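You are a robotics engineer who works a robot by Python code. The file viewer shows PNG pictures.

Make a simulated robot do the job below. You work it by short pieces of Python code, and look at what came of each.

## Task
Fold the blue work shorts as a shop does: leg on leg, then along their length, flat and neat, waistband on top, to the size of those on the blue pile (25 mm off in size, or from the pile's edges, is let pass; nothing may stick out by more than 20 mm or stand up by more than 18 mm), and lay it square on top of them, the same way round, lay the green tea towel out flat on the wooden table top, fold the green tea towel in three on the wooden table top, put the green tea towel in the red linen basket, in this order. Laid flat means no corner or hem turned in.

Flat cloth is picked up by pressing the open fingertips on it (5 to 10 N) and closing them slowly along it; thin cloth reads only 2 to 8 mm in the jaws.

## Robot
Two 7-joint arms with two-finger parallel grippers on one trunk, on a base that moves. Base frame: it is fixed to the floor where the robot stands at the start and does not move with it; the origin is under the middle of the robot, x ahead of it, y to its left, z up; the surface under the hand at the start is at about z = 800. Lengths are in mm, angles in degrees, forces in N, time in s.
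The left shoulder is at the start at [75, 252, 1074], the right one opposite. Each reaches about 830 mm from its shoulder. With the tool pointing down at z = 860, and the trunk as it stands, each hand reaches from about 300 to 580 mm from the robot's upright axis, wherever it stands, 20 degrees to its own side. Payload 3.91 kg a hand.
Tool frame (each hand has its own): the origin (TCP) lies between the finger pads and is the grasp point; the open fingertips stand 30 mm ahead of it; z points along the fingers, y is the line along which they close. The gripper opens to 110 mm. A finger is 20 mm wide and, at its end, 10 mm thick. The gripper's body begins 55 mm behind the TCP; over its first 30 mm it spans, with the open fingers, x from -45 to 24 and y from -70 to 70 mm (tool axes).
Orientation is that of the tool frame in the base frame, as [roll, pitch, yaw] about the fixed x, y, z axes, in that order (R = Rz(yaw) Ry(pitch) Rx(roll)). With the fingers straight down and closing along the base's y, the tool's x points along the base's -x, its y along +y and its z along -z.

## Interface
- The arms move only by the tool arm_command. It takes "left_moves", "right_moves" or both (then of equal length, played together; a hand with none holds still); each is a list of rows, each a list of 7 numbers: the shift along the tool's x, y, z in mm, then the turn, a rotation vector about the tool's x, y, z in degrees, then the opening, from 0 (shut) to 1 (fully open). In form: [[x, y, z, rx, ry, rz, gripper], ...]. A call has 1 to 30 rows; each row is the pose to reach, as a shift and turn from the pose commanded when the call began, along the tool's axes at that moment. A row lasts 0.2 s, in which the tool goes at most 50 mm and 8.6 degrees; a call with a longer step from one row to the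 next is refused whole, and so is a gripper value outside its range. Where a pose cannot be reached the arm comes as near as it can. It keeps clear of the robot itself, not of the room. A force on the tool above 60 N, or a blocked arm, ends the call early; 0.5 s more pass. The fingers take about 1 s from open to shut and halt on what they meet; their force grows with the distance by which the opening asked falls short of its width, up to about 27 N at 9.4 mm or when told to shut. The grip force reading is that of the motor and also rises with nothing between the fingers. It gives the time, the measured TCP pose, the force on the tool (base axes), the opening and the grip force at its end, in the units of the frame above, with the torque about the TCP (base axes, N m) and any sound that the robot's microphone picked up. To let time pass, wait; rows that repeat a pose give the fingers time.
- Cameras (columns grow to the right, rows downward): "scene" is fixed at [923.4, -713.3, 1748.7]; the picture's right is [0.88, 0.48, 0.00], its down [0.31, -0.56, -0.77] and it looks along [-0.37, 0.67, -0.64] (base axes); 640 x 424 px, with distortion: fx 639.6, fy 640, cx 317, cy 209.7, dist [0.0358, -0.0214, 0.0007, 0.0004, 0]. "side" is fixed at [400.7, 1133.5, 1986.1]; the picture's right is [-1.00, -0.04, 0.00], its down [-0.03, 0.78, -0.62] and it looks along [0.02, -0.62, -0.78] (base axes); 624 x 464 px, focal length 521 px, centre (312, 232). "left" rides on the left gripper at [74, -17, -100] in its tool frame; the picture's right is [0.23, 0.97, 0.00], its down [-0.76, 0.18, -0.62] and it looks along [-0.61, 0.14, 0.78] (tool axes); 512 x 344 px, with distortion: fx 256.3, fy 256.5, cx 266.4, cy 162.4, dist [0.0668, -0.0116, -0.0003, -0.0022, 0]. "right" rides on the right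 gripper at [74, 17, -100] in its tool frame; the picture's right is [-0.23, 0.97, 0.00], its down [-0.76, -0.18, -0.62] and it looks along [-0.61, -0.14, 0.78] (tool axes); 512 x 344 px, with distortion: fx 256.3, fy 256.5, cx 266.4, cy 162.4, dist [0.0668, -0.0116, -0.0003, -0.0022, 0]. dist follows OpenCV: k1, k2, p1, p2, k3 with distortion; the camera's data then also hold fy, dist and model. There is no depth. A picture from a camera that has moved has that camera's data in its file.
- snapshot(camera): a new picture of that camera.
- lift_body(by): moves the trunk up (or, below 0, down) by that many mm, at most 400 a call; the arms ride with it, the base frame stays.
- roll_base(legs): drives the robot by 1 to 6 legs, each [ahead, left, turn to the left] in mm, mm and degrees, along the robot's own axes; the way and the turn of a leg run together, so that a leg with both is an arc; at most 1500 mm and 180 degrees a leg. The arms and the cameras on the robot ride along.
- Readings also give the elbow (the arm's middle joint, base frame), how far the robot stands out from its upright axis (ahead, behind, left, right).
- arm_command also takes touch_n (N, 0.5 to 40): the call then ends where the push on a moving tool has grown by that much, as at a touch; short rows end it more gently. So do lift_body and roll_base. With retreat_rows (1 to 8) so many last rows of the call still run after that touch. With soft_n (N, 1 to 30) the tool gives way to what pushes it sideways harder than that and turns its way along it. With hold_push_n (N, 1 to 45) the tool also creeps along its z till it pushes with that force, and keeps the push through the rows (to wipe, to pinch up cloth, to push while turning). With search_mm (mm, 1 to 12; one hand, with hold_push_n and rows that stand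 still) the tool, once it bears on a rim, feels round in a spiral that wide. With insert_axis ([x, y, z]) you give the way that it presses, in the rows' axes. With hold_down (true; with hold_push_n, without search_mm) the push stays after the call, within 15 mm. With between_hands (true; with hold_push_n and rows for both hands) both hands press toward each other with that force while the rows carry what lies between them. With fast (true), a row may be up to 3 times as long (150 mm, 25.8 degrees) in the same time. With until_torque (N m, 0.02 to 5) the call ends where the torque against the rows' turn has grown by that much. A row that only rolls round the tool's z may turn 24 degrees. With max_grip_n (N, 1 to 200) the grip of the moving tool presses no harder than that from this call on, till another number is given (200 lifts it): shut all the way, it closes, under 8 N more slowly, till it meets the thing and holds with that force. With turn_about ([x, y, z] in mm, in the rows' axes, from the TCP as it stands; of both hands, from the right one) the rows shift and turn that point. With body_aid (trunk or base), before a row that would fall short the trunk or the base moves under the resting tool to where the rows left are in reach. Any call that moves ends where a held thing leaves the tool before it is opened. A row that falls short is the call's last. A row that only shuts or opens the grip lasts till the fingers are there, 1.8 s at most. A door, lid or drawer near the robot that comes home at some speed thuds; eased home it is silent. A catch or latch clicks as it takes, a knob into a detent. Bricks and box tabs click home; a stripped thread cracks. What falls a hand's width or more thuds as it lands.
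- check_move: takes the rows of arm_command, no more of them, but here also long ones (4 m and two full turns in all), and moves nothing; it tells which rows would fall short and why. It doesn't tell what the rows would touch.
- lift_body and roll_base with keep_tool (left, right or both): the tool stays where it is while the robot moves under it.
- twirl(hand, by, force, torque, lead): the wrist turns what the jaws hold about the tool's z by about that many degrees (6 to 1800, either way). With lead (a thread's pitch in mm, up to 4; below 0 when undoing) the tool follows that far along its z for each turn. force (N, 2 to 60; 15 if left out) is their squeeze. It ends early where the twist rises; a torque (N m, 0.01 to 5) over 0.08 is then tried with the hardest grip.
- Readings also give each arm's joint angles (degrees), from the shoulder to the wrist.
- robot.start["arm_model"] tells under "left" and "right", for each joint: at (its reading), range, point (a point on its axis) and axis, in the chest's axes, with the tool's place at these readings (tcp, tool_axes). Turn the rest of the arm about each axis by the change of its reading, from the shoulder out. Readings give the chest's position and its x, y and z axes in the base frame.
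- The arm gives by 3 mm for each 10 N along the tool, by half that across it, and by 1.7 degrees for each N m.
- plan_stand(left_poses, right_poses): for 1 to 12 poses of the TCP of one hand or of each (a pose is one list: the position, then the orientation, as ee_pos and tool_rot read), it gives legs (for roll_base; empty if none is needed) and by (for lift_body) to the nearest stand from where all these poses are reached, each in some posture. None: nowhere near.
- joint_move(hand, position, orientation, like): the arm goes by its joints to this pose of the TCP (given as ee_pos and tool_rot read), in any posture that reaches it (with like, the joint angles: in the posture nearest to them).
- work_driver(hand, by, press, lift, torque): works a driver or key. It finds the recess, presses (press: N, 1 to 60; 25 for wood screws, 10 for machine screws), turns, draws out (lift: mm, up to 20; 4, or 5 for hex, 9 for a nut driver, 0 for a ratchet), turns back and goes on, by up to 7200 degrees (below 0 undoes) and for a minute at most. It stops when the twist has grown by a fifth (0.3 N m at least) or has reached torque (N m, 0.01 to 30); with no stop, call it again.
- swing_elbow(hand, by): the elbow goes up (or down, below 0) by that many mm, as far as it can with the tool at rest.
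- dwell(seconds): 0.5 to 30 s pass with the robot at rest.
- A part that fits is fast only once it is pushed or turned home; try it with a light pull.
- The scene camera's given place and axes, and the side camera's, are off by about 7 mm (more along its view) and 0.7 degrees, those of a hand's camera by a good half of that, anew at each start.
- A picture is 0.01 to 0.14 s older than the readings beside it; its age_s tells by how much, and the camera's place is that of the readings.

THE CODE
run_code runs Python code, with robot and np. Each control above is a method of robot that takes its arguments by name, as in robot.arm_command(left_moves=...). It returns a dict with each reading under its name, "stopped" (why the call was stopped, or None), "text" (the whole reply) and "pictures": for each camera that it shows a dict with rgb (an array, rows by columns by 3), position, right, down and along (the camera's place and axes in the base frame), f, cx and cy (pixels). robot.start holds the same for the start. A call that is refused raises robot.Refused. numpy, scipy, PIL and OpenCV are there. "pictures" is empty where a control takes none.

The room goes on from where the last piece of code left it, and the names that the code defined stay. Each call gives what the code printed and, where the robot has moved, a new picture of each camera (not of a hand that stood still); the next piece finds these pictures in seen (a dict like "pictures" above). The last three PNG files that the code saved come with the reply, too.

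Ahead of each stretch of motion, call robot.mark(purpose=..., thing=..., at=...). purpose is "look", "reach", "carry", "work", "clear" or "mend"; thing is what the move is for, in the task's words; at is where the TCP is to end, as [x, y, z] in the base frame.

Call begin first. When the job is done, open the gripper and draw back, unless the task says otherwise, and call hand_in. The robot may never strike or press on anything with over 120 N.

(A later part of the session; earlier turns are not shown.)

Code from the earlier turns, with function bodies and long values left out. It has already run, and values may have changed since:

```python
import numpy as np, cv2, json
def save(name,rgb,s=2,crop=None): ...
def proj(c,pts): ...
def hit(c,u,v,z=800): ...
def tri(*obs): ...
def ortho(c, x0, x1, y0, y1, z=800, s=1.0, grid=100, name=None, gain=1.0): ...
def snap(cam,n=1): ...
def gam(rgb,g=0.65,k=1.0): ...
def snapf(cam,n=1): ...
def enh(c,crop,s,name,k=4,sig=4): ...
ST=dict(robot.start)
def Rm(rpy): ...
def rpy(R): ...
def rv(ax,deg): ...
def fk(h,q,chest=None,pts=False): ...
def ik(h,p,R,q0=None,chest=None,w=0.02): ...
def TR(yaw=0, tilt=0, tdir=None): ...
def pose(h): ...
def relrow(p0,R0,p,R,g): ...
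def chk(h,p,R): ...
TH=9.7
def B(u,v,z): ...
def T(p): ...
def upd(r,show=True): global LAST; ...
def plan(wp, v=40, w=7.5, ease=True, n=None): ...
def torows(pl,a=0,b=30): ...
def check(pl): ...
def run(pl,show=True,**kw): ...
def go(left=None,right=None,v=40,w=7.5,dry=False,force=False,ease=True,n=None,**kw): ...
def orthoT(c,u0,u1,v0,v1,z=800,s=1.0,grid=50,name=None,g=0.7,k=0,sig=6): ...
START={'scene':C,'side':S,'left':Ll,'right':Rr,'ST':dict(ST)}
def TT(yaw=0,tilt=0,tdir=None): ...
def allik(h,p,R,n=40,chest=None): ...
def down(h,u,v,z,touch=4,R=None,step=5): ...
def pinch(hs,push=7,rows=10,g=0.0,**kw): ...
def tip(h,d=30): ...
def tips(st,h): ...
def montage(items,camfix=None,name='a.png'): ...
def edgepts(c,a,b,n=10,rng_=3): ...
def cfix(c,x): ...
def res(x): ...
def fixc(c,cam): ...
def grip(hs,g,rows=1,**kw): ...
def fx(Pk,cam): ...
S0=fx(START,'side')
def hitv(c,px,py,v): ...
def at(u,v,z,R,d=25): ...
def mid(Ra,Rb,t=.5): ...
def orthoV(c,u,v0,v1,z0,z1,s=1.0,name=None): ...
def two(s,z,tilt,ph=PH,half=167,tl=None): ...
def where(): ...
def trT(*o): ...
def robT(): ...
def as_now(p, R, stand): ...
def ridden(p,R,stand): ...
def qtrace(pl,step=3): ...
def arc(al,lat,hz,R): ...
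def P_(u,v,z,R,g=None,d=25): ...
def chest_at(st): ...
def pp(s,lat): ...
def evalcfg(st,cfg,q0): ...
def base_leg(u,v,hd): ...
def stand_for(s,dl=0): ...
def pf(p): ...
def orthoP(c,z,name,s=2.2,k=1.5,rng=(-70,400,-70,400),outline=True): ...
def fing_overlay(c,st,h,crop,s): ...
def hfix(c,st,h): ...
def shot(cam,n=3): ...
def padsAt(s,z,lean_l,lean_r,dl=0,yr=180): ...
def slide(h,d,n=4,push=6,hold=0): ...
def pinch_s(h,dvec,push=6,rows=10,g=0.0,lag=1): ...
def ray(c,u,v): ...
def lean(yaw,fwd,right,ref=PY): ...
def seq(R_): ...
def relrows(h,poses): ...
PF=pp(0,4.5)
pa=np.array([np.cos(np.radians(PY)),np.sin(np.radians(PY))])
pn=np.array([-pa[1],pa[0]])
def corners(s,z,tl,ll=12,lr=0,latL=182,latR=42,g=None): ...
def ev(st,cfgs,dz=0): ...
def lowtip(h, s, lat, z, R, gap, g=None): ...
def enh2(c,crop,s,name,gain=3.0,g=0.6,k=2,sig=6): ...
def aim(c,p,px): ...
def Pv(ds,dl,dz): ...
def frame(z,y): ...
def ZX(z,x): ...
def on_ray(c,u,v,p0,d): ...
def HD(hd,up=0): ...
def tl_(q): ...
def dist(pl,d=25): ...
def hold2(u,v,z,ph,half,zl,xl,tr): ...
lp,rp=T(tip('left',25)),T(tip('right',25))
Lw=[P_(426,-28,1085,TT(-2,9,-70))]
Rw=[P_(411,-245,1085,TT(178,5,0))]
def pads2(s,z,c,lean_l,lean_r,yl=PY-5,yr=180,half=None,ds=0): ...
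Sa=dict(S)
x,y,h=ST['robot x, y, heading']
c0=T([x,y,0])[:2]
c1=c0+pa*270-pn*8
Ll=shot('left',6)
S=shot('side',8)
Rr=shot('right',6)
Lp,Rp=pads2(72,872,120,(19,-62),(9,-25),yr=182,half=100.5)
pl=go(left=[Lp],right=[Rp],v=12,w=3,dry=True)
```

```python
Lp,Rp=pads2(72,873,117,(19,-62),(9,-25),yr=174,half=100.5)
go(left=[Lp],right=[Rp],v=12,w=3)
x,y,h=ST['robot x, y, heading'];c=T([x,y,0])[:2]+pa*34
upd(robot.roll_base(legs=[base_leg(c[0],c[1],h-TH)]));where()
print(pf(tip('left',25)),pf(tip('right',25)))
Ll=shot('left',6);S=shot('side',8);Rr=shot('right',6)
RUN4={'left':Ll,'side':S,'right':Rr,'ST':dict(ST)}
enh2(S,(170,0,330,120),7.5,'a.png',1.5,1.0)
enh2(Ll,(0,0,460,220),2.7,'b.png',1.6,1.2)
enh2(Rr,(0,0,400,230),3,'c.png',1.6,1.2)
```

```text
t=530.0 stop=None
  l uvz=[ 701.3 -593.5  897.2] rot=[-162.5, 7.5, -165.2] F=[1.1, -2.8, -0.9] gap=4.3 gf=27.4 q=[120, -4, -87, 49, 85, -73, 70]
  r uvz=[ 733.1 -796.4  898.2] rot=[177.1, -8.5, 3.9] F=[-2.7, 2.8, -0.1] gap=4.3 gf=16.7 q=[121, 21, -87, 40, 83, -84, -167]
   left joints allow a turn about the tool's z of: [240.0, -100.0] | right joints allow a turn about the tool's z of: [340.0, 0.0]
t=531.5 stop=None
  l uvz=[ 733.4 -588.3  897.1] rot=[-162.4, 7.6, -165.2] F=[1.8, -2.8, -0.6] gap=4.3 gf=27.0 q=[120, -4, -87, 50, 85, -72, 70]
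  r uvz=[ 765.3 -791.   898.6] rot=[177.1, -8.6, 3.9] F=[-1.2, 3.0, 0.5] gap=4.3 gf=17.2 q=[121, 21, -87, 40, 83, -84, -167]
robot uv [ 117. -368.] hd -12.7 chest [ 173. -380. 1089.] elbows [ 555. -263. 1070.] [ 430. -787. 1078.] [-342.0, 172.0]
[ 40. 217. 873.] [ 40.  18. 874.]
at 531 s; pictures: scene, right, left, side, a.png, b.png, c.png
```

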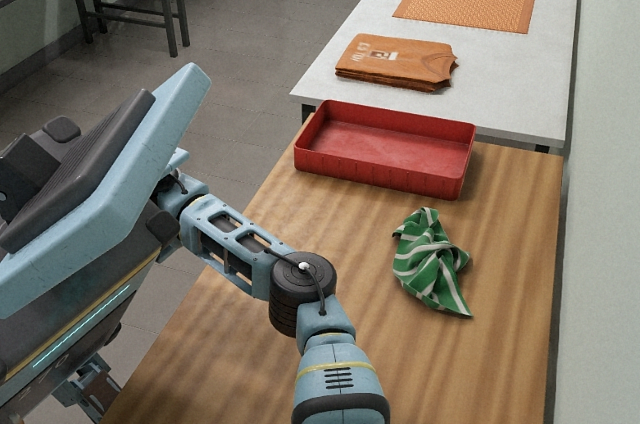

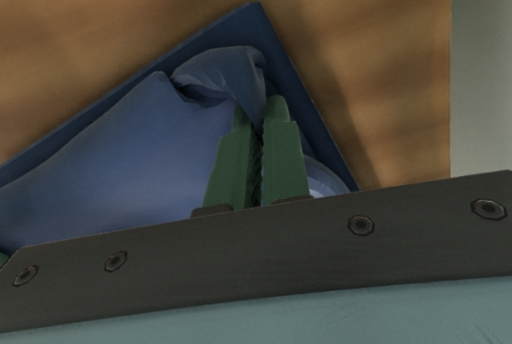

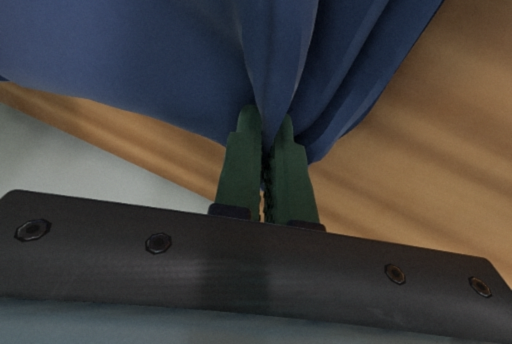

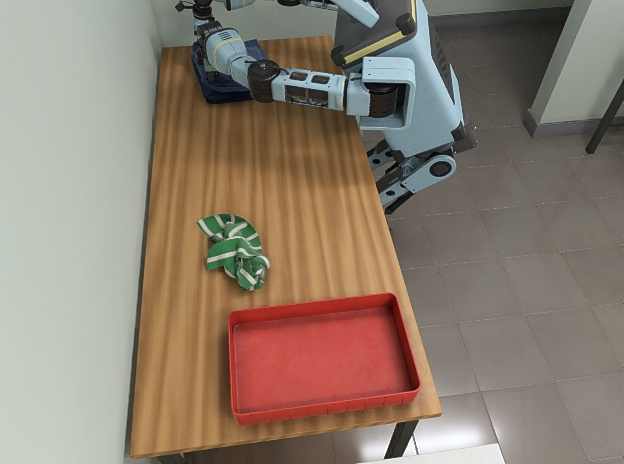

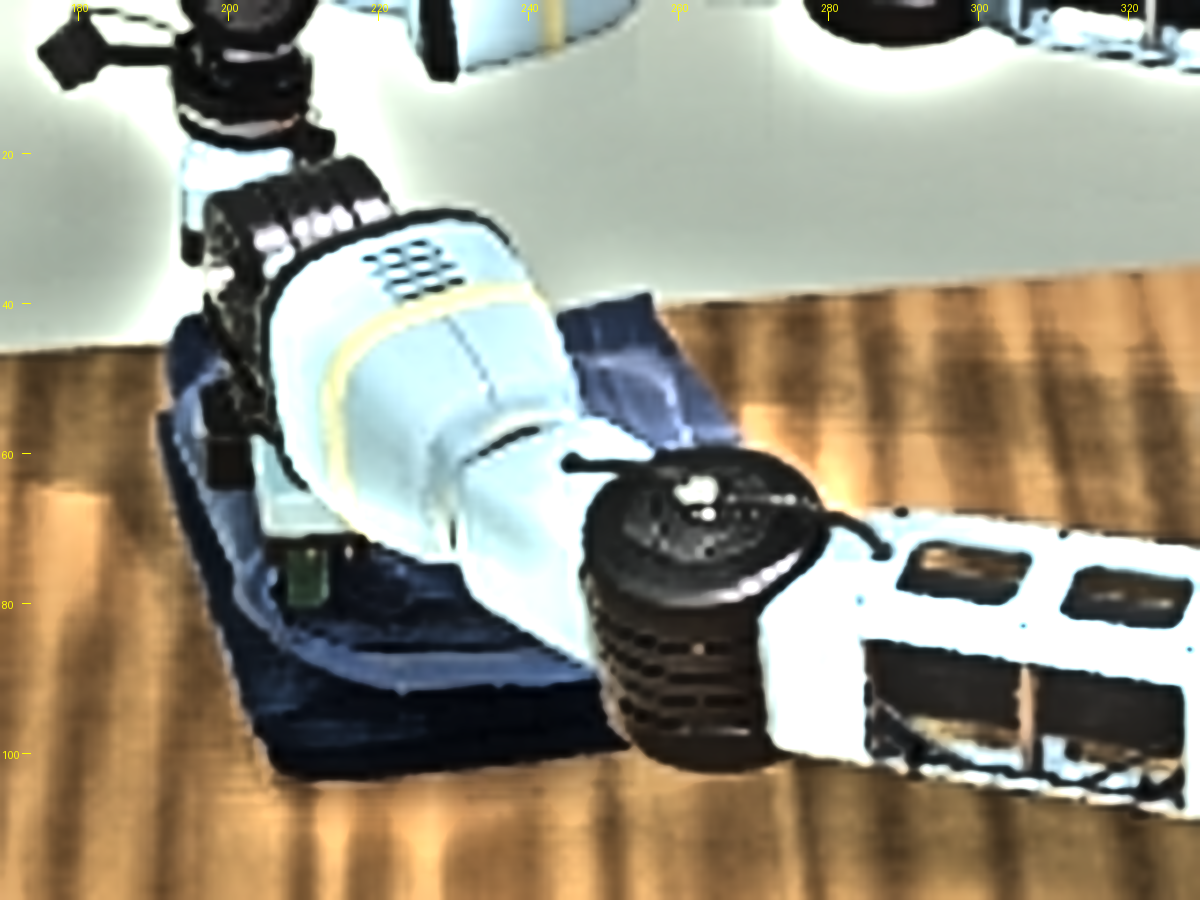

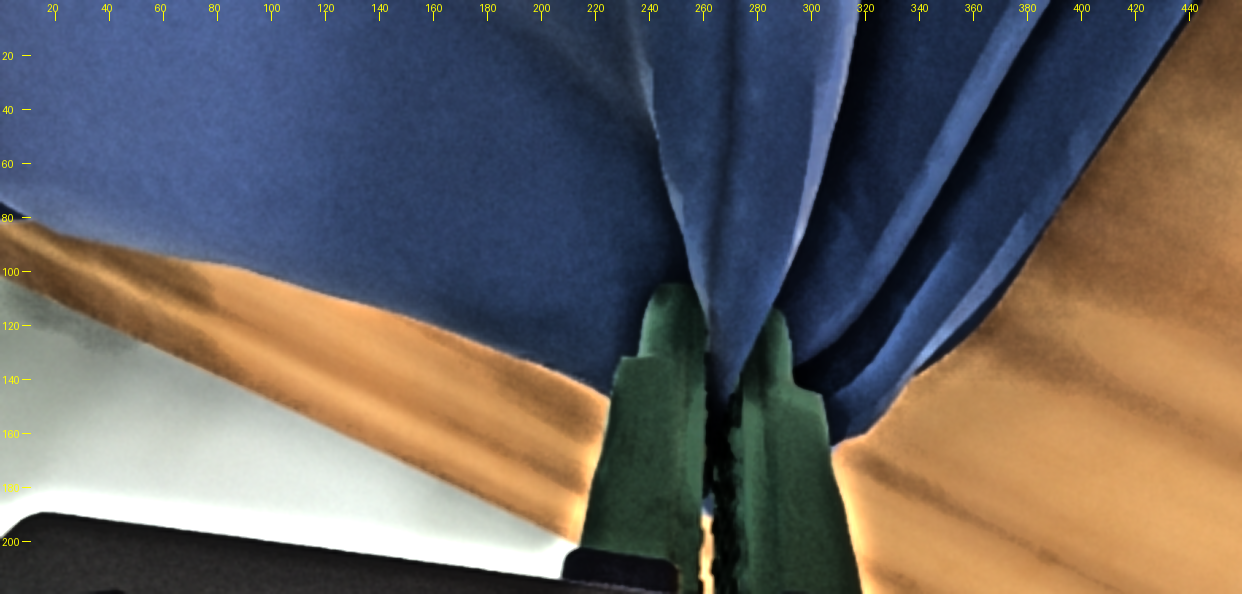

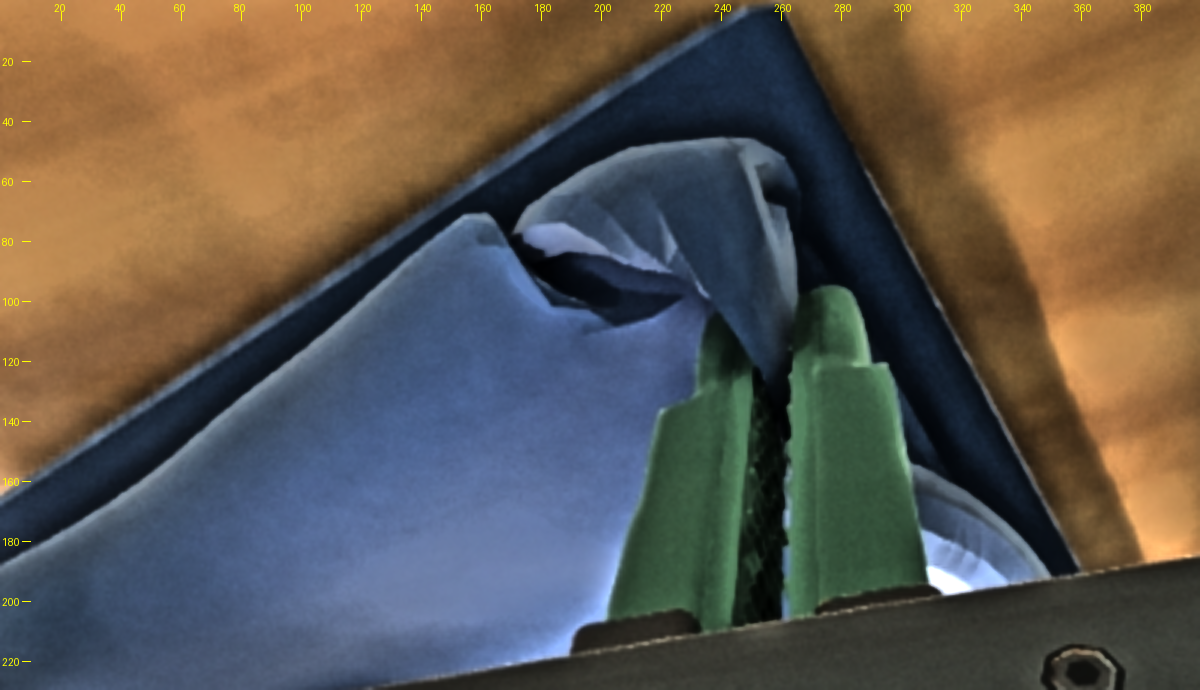

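```python
for px in((259,1),(0,165),(360,189)): print('pile',px,pf(hit(Rr,*px,828)))
for px in((158,71),(245,46),(265,62),(80,135),(0,187),(350,191)): print('shorts',px,[pf(hit(Rr,*px,z)) for z in(845,860)])
for px in((256.5,38.7),(268,58)): print('waist',px,[pf(hit(S,*px,z)) for z in(835,845,855)])
for px in((191.5,47),(200,79),(222,91.5),(248,90)): print('side',px,[pf(hit(S,*px,z)) for z in(830,845,860)])
orthoP(Rr,850,'a.png',s=2.5,rng=(-60,220,-70,260))
```

```text
pile (259, 1) [ -9.  -8. 828.]
pile (0, 165) [ -6. 213. 828.]
pile (360, 189) [148. -19. 828.]
shorts (158, 71) [array([ -7.,  61., 845.]), array([ -6.,  54., 860.])]
shorts (245, 46) [array([  6.,   9., 845.]), array([  5.,   8., 860.])]
shorts (265, 62) [array([ 18.,   3., 845.]), array([ 16.,   2., 860.])]
shorts (80, 135) [array([  2., 131., 845.]), array([  1., 118., 860.])]
shorts (0, 187) [array([  6., 208., 845.]), array([  5., 188., 860.])]
shorts (350, 191) [array([131., -10., 845.]), array([119., -10., 860.])]
waist (256.5, 38.7) [array([264., -37., 835.]), array([261., -20., 845.]), array([258.,  -4., 855.])]
waist (268, 58) [array([276., 108., 835.]), array([272., 124., 845.]), array([269., 139., 855.])]
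side (191.5, 47) [array([  6., -61., 830.]), array([  5., -35., 845.]), array([  4., -10., 860.])]
side (200, 79) [array([  5., 161., 830.]), array([  4., 184., 845.]), array([  3., 206., 860.])]
side (222, 91.5) [array([ 68., 260., 830.]), array([ 67., 281., 845.]), array([ 65., 302., 860.])]
side (248, 90) [array([160., 278., 830.]), array([157., 299., 845.]), array([154., 319., 860.])]
at 531 s; pictures: a.png
```

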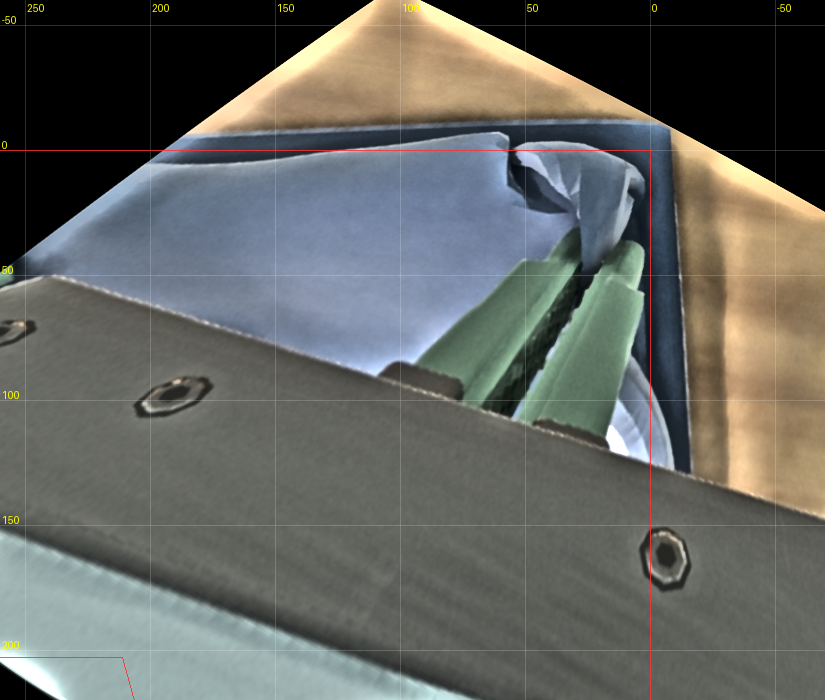

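```python
Lp,Rp=pads2(36,860,117,(25,-75),(6,10),yr=168,half=99)
go(left=[Lp],right=[Rp],dry=True)
go(left=[Lp],right=[Rp],v=8,w=3)
robot.mark(purpose='clear',thing='blue work shorts',at=P_(*pp(130,330),1010,TT(-60,10,-70))[0].tolist())
Lq=(Lp[0]+Pv(0,12,3),Lp[1],0.28);Rq=(Rp[0]+Pv(0,-11,2),Rp[1],0.26)
print(pf(Lp[0]),pf(Lq[0]))
go(left=[Lq],right=[Rq],n=4,ease=False)
lp,rp=pf(tip('left',25)),pf(tip('right',25));print(lp,rp)
Lw=[P_(*pp(lp[0]+4,lp[1]+30),915,TT(3,22,-75),0.4),P_(*pp(130,330),1010,TT(-60,10,-70),0.9)]
Rw=[P_(*pp(rp[0]+4,rp[1]-4),920,TT(163,9,-10),0.4),P_(*pp(60,70),1040,TT(160,12,-10),0.9)]
go(left=Lw,right=Rw,v=30);where()
S=shot('side',10);Ll=shot('left',8);Rr=shot('right',8)
CHK3={'left':Ll,'right':Rr,'side':S,'ST':dict(ST)}
enh2(Ll,(40,0,380,230),3.6,'a.png',1.7,1.3)
enh2(Rr,(100,0,440,230),3.6,'b.png',1.7,1.3)
enh2(S,(175,25,290,115),10,'c.png',1.6,1.0)
```

```text
rows 3 CHECK: every row is in reach
t=532.9 stop=None
  l uvz=[ 739.6 -586.4  882.6] rot=[-155.5, 4.7, -165.4] F=[1.0, -1.0, -0.3] gap=4.0 gf=27.0 q=[116, -1, -84, 52, 86, -67, 68]
  r uvz=[ 769.  -791.7  885. ] rot=[-177.9, -5.9, -2.3] F=[-0.5, 0.8, 1.4] gap=4.3 gf=16.6 q=[120, 16, -84, 28, 86, -85, -169]
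   left joints allow a turn about the tool's z of: [240.0, -100.0] | right joints allow a turn about the tool's z of: [340.0, 0.0]
[ 37. 227. 883.] [ 37. 239. 886.]
rows 4 CHECK: right hand would fall short: row 4 (row 4: joint 7 at its end (1 is at the shoulder); short by 4.0 mm and 0.0 degrees; another posture of the arm reaches the last pose; with body_aid the robot looks for a place from which the rows are in reach)
Traceback (most recent call last):
  File "code217", line 7, in <module>
    go(left=[Lq],right=[Rq],n=4,ease=False)
    ~~^^^^^^^^^^^^^^^^^^^^^^^^^^^^^^^^^^^^^
  File "code7", line 74, in go
    if not dry: raise RuntimeError('not run')
                ^^^^^^^^^^^^^^^^^^^^^^^^^^^^^
RuntimeError: not run
at 533 s; pictures: scene, right, left, side
```

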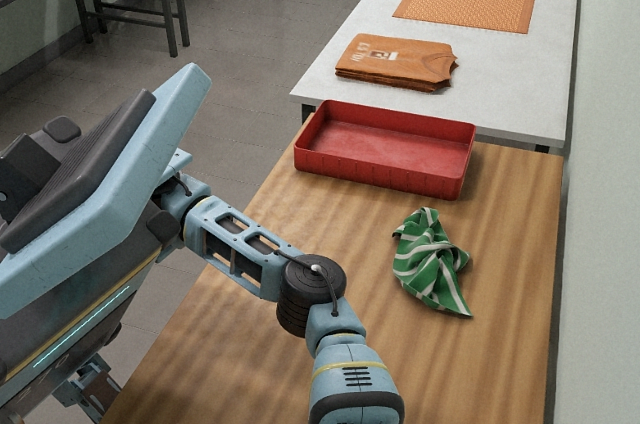

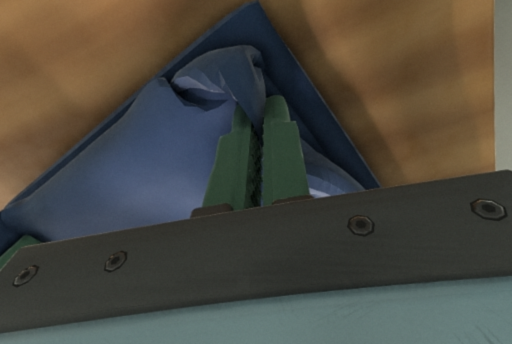

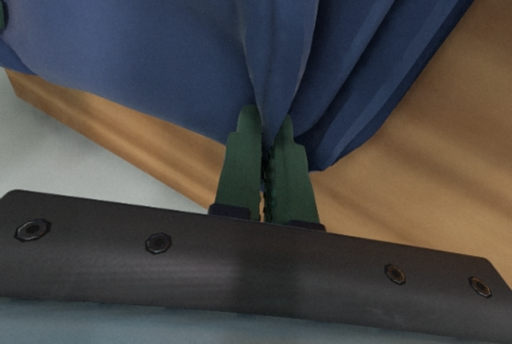

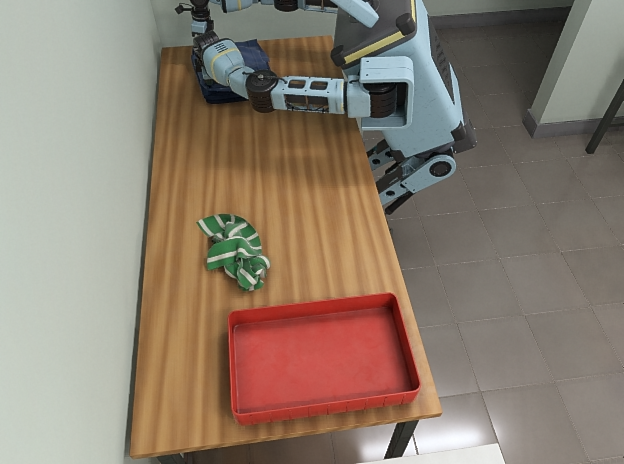

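```python
Rq=P_(*pp(36,9),863,TT(164,8,0),0.26)
go(left=[Lq],right=[Rq],n=4,ease=False)
lp,rp=pf(tip('left',25)),pf(tip('right',25));print(lp,rp)
Lw=[P_(*pp(lp[0]+4,lp[1]+30),915,TT(3,22,-75),0.4),P_(*pp(130,330),1010,TT(-60,10,-70),0.9)]
Rw=[P_(*pp(rp[0]+6,rp[1]),920,TT(160,12,-10),0.4),P_(*pp(70,70),1040,TT(158,15,-10),0.9)]
go(left=Lw,right=Rw,v=30);where()
S=shot('side',10);Ll=shot('left',8);Rr=shot('right',8)
CHK3={'left':Ll,'right':Rr,'side':S,'ST':dict(ST)}
enh2(Ll,(40,0,380,230),3.6,'a.png',1.7,1.3)
enh2(Rr,(100,0,440,230),3.6,'b.png',1.7,1.3)
enh2(S,(175,25,290,115),10,'c.png',1.6,1.0)
```

```text
t=534.1 stop=None
  l uvz=[ 735.9 -574.   885.4] rot=[-155.4, 4.2, -165.4] F=[0.3, 0.0, -0.9] gap=31.0 gf=0.1 q=[116, 2, -83, 56, 86, -68, 70]
  r uvz=[ 771.4 -801.4  887.2] rot=[-177.5, -7.3, -6.3] F=[-0.1, 0.7, 0.6] gap=28.2 gf=0.0 q=[120, 17, -84, 29, 85, -84, -165]
   left joints allow a turn about the tool's z of: [240.0, -100.0] | right joints allow a turn about the tool's z of: [330.0, 0.0]
[ 37. 228. 863.] [ 35.   8. 862.]
t=537.0 stop=None
  l uvz=[ 627.5 -494.  1034.3] rot=[-178.5, 10.3, 129.9] F=[0.6, -0.1, -0.1] gap=99.5 gf=0.0 q=[132, 12, -80, 85, 96, -93, 27]
  r uvz=[ 724.1 -743.3 1064.4] rot=[-177.2, -14.6, -12.9] F=[0.0, 0.1, 0.3] gap=97.3 gf=0.0 q=[134, 28, -82, 63, 86, -95, -136]
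   left joints allow a turn about the tool's z of: [190.0, -160.0] | right joints allow a turn about the tool's z of: [310.0, -30.0]
robot uv [ 117. -368.] hd -12.7 chest [ 173. -380. 1089.] elbows [ 571. -167. 1146.] [ 397. -824. 1153.] [-342.0, 172.0]
at 537 s; pictures: scene, right, left, side, a.png, b.png, c.png
```

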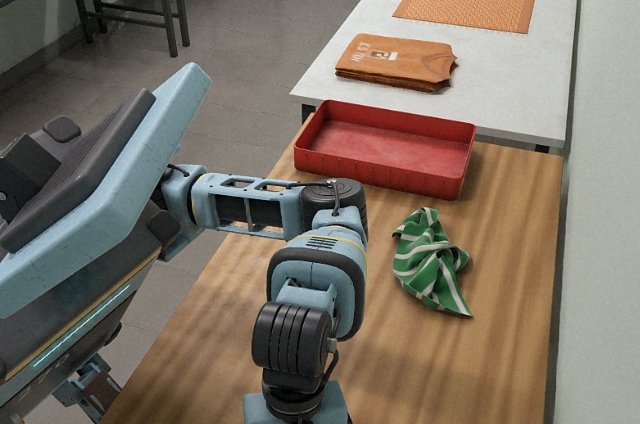

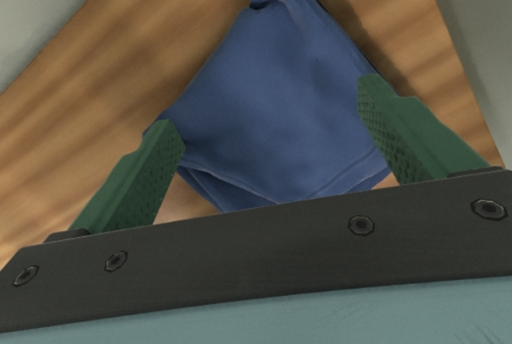

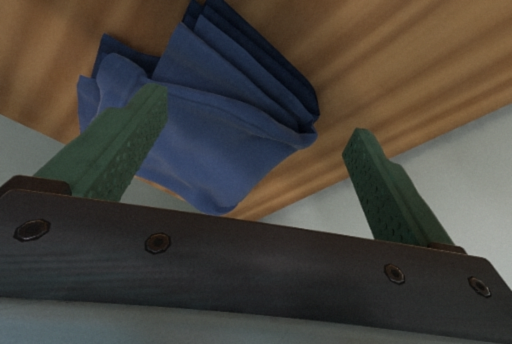

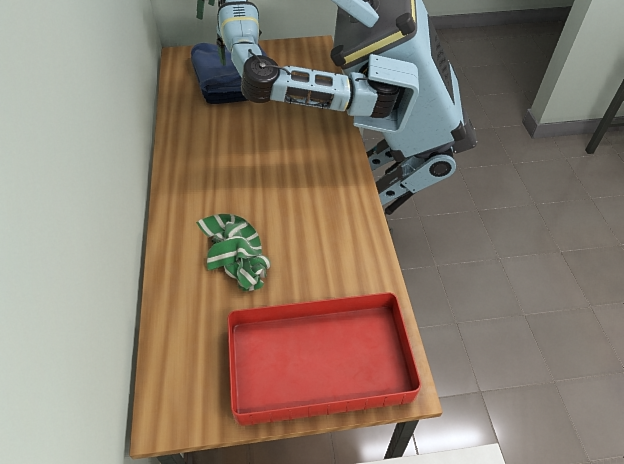

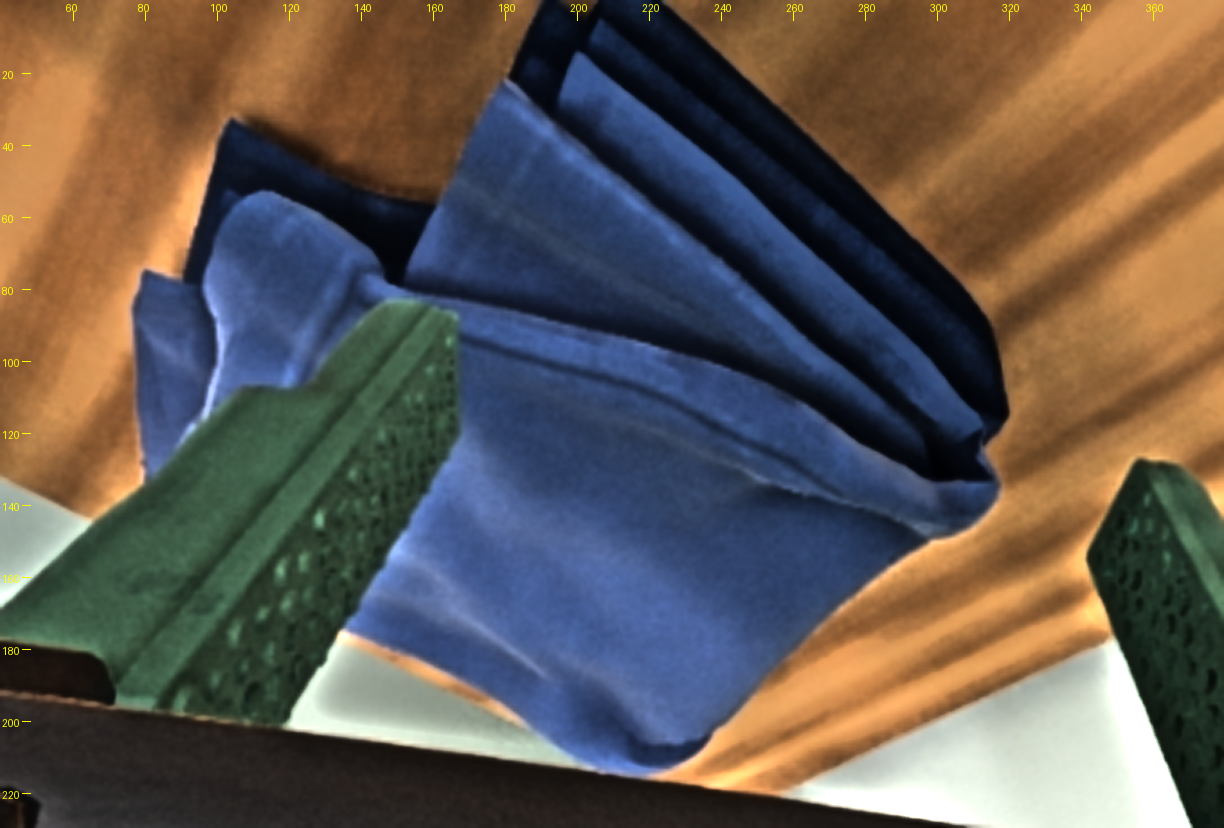

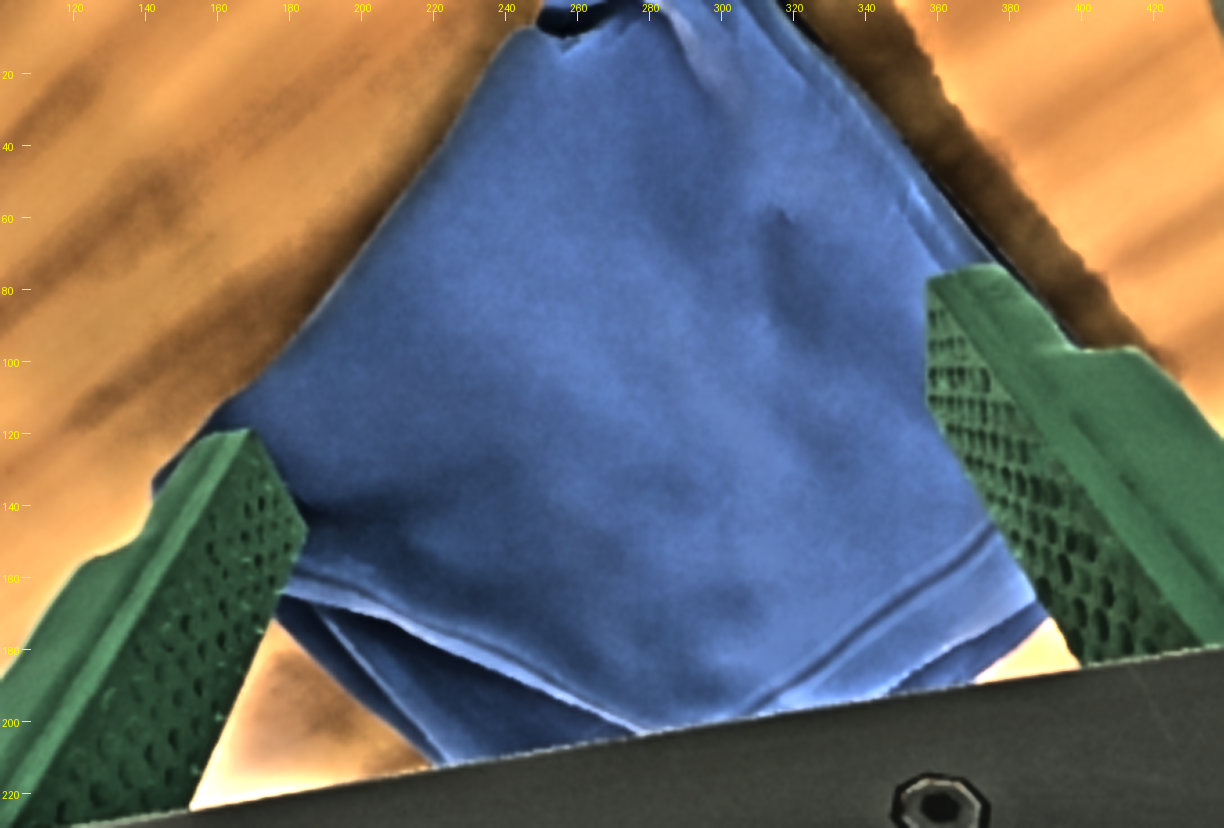

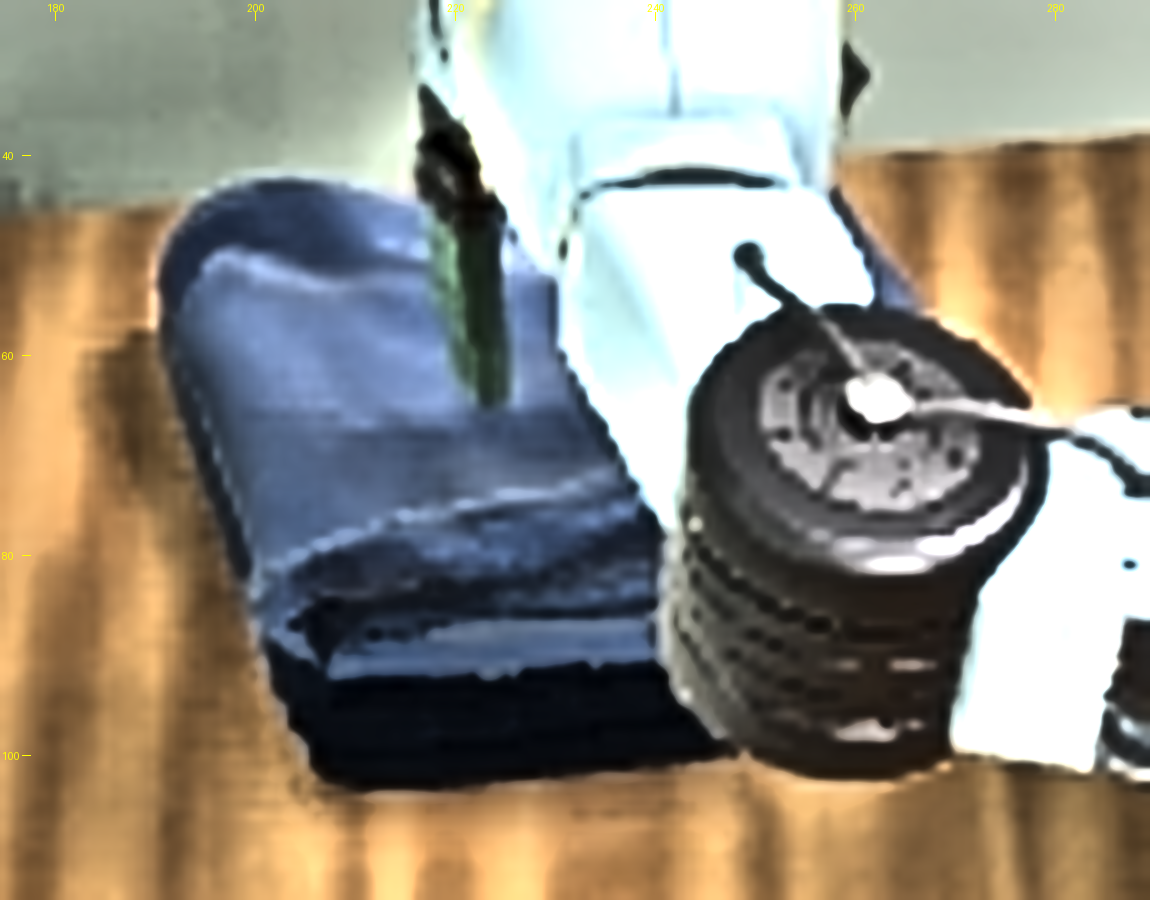

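```python
OUT=[(-8,-10),(257,-18),(259,178),(196,197),(197,292),(-4,268)]
orthoP(Ll,845,'a.png',s=2.2);orthoP(Rr,850,'b.png',s=2.2)
print(pf(Ll['position']),pf(Rr['position']))
```

```text
[ 174.  413. 1115.] [  53.   32. 1174.]
at 537 s; pictures: a.png, b.png
```

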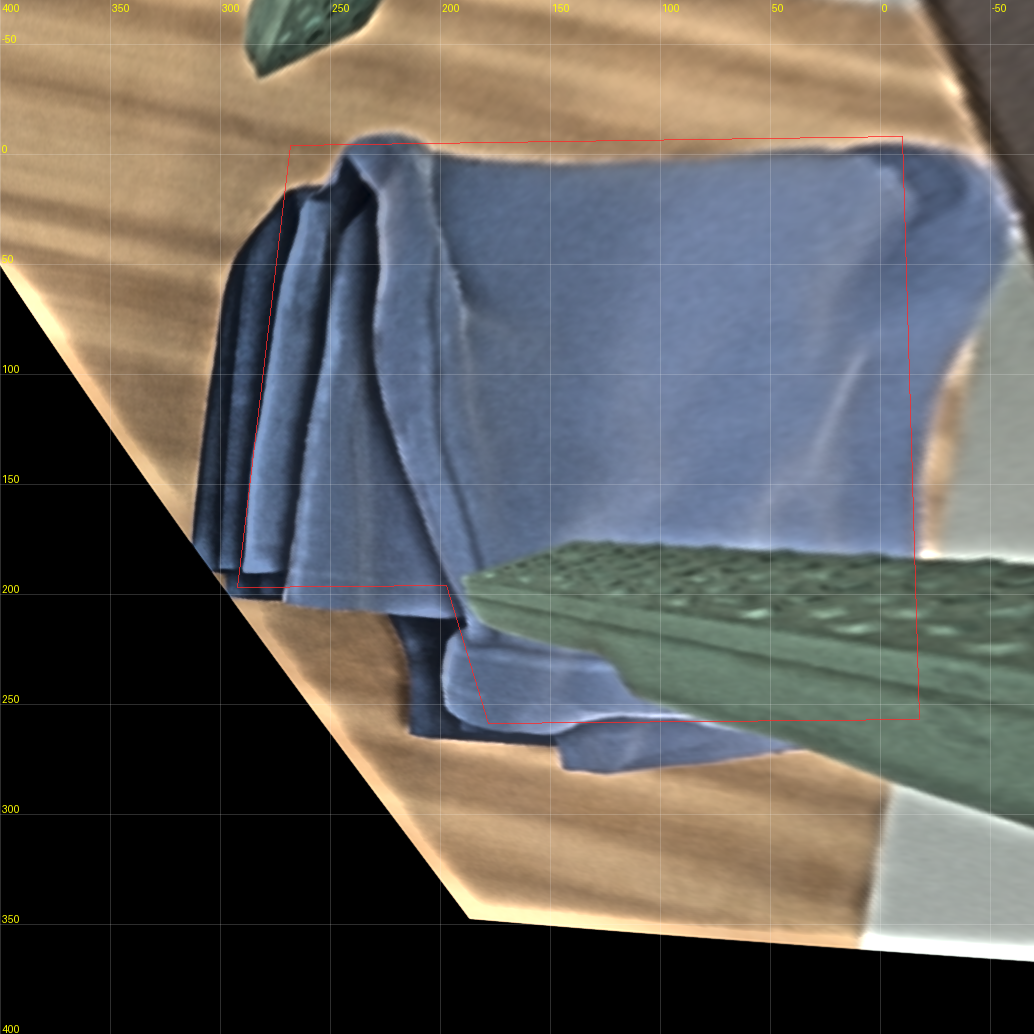

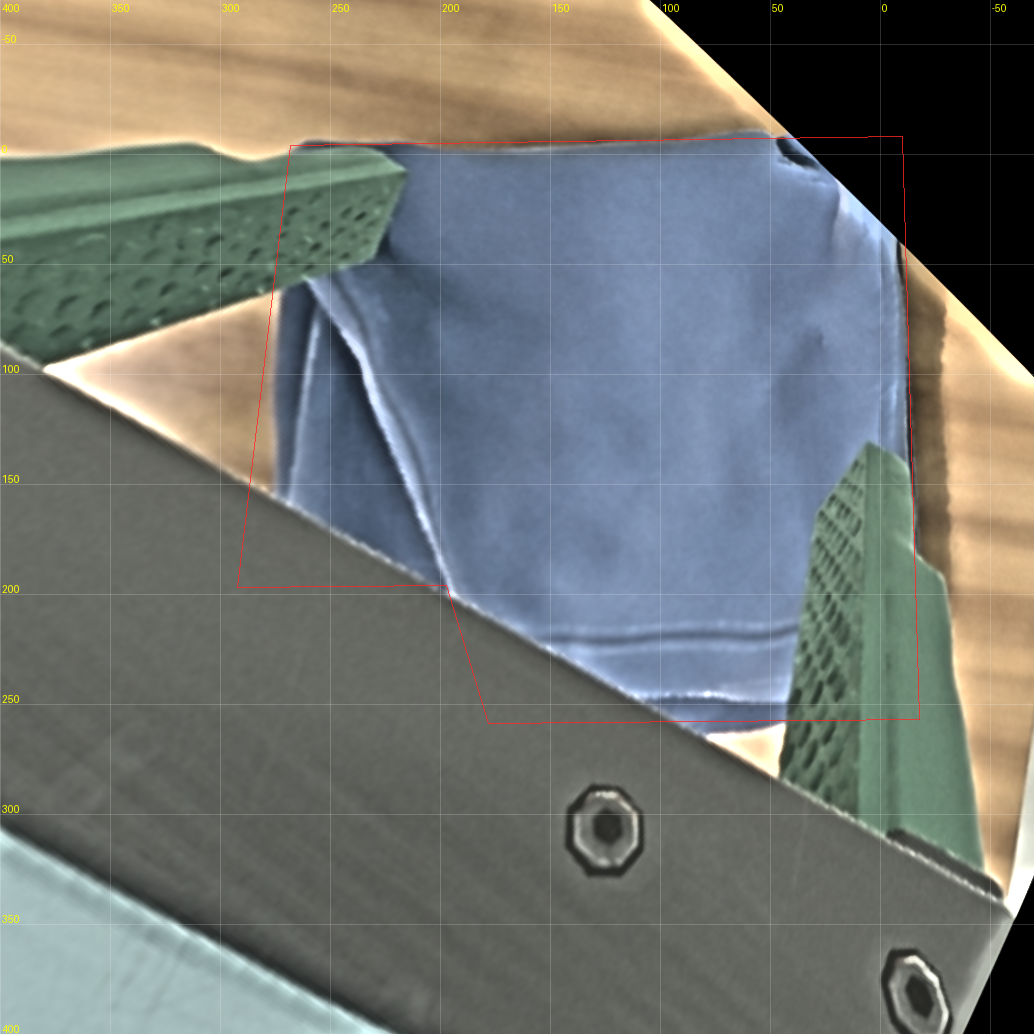

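```python
def zat(c,px,lat=None,s=None):
    zs=np.arange(800,930,1.);P=np.array([pf_(hit(c,*px,z)) for z in zs])
    i=np.argmin(abs(P[:,1]-lat)) if lat is not None else np.argmin(abs(P[:,0]-s));return P[i].round(0)
def pf_(p):
    q=T(p);d=q[:2]-PF;return np.array([-(d@pa),d@pn,q[2]])
for lat in(-8,0,10,20): print('lump',lat,zat(S,(202,42.3),lat),zat(Ll,(215,214),lat),'| edge mid',zat(Ll,(160,184),lat))
print('pocket rim',zat(S,(197,49.5),45),zat(S,(197,49.5),55))
# side seam line and waistband seam: match by epipolar search
def curve3(c1,pts1,c2,pts2):
    out=[]
    for a in pts1:
        best=None
        for i in range(len(pts2)-1):
            for t in np.linspace(0,1,21):
                b=np.array(pts2[i])*(1-t)+np.array(pts2[i+1])*t;q=trT((c1,*a),(c2,*b))
                if best is None or q[1][0]<best[1][0]: best=q
        out.append((pf(B(*best[0])),best[1][0]))
    return out
for r in curve3(Ll,[(180,96),(200,100),(230,110),(255,123)],Rr,[(182,158),(200,163),(215,172),(240,181),(265,195)]): print('seam',r)
for r in curve3(Ll,[(180,87),(200,90),(230,98),(260,110)],Rr,[(182,165),(205,170),(240,186),(278,203)]): print('edge',r)
```

```text
lump -8 [ 46.  -7. 874.] [ 30.  -7. 870.] | edge mid [140.  -8. 851.]
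lump 0 [ 46.  -1. 878.] [ 32.  -1. 874.] | edge mid [141.   0. 856.]
lump 10 [ 45.  10. 884.] [ 36.  10. 880.] | edge mid [142.  10. 862.]
lump 20 [ 45.  20. 890.] [ 39.  20. 886.] | edge mid [143.  21. 869.]
pocket rim [ 20.  45. 879.] [ 19.  55. 885.]
seam (array([175., 196., 856.]), 0.1)
seam (array([153., 204., 854.]), 0.2)
seam (array([117., 216., 857.]), 0.1)
seam (array([ 84., 223., 865.]), 0.2)
edge (array([179., 203., 849.]), 0.4)
edge (array([158., 213., 848.]), 0.5)
edge (array([124., 225., 849.]), 0.1)
edge (array([ 86., 236., 855.]), 0.2)
at 537 s; pictures: none, as the robot has not moved
```

```python
Rr_=TT(150,10,-5)
Rw=[P_(*pp(42,6),925,Rr_,0.5,30)]
Lw=[P_(*pp(305,200),935,TT(-15,8,-15),0.9,30)]
pl=go(left=Lw,right=Rw,v=30,dry=True);qtrace(pl,100)
robot.mark(purpose='reach',thing='blue work shorts',at=Rw[-1][0].tolist())
go(left=Lw,right=Rw,v=30);where()
S=shot('side',10);Ll=shot('left',8);Rr=shot('right',8)
CHK4={'left':Ll,'right':Rr,'side':S,'ST':dict(ST)}
enh2(Ll,(60,0,440,230),3.3,'a.png',1.7,1.3)
enh2(Rr,(100,0,400,220),4,'b.png',1.7,1.3)
enh2(S,(175,25,290,115),10,'c.png',1.6,1.0)
```

```text
rows 10 CHECK: left hand would fall short: row 8, 9, 10 (row 8: the arm would meet the robot's body; short by 17.0 mm and 3.0 degrees; no clear posture reaches the last pose from here; it does with the base -71.0 mm ahead and -71.0 to the left; it does with the tool turned by [-15.0, 1.0, -2.0] degrees about the base axes; with body_aid the robot looks for a place from which the rows are in reach)
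l 0 [132.  12. -80.  85.  96. -93.  30.] 0.0 0.0 elb [ 571. -171. 1146.]
l 9 [135. -20. -90.  73.  95. -89.  90.] 0.8 0.2 elb [ 501. -341. 1149.]
r 0 [ 134.   28.  -82.   63.   86.  -95. -136.] 0.0 0.0 elb [ 398. -823. 1151.]
r 9 [ 125.   22.  -84.   39.   85.  -88. -146.] 0.0 0.0 elb [ 424. -795. 1104.]
rows 10 CHECK: left hand would fall short: row 8, 9, 10 (row 8: the arm would meet the robot's body; short by 17.0 mm and 3.0 degrees; no clear posture reaches the last pose from here; it does with the base -71.0 mm ahead and -71.0 to the left; it does with the tool turned by [-15.0, 1.0, -2.0] degrees about the base axes; with body_aid the robot looks for a place from which the rows are in reach)
Traceback (most recent call last):
  File "code221", line 6, in <module>
    go(left=Lw,right=Rw,v=30);where()
    ~~^^^^^^^^^^^^^^^^^^^^^^^
  File "code7", line 74, in go
    if not dry: raise RuntimeError('not run')
                ^^^^^^^^^^^^^^^^^^^^^^^^^^^^^
RuntimeError: not run
at 537 s; pictures: scene, side
```

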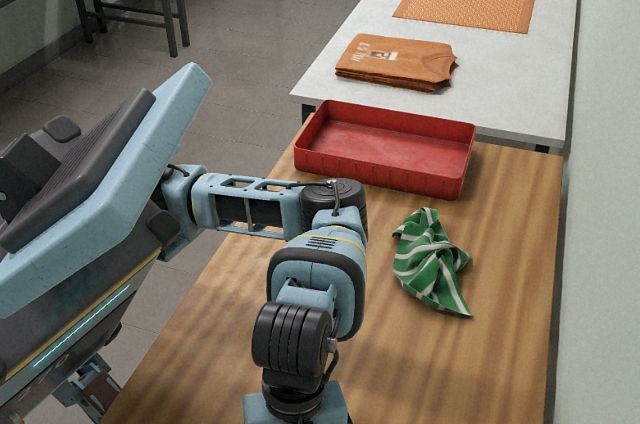

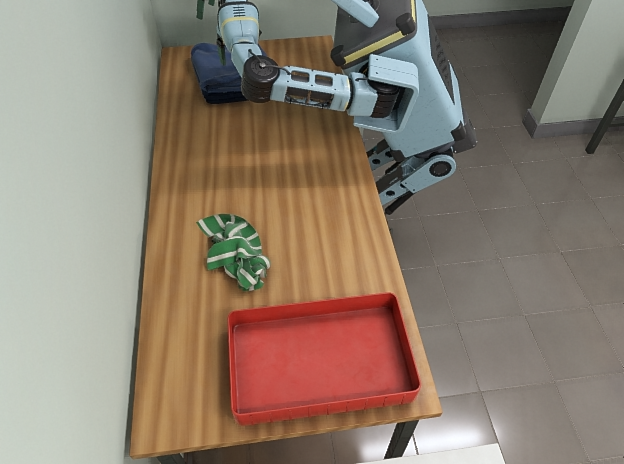

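```python
Lw=[P_(*pp(300,228),905,TT(-28,20,-80),0.9,30)]
pl=go(left=Lw,right=Rw,v=30,dry=True);qtrace(pl,100)
go(left=Lw,right=Rw,v=30);where()
S=shot('side',10);Ll=shot('left',8);Rr=shot('right',8)
CHK4={'left':Ll,'right':Rr,'side':S,'ST':dict(ST)}
enh2(Ll,(60,0,440,230),3.3,'a.png',1.7,1.3)
enh2(Rr,(100,0,400,220),4,'b.png',1.7,1.3)
enh2(S,(175,25,290,115),10,'c.png',1.6,1.0)
```

```text
rows 9 CHECK: every row is in reach
l 0 [132.  12. -80.  86.  96. -93.  30.] 0.0 0.0 elb [ 571. -169. 1143.]
l 8 [123.  -3. -86.  97.  81. -77.  86.] 0.0 0.0 elb [ 557. -257. 1090.]
r 0 [ 134.   28.  -82.   63.   86.  -95. -136.] 0.0 0.0 elb [ 398. -823. 1150.]
r 8 [ 125.   22.  -84.   39.   85.  -88. -146.] 0.0 0.0 elb [ 424. -795. 1104.]
t=539.6 stop=None
  l uvz=[ 477.5 -615.6  932.9] rot=[-164.0, 11.8, 163.3] F=[0.3, -0.4, -0.6] gap=99.5 gf=0.0 q=[123, -3, -86, 96, 82, -77, 85]
  r uvz=[ 764.  -803.8  954. ] rot=[-175.5, -9.1, -20.7] F=[-0.1, 0.0, 0.4] gap=54.2 gf=0.2 q=[125, 22, -84, 39, 85, -88, -146]
   left joints allow a turn about the tool's z of: [250.0, -90.0] | right joints allow a turn about the tool's z of: [320.0, -20.0]
robot uv [ 117. -368.] hd -12.7 chest [ 173. -380. 1088.] elbows [ 557. -257. 1091.] [ 424. -795. 1102.] [-342.0, 172.0]
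at 540 s; pictures: scene, right, left, side, a.png, b.png, c.png
```

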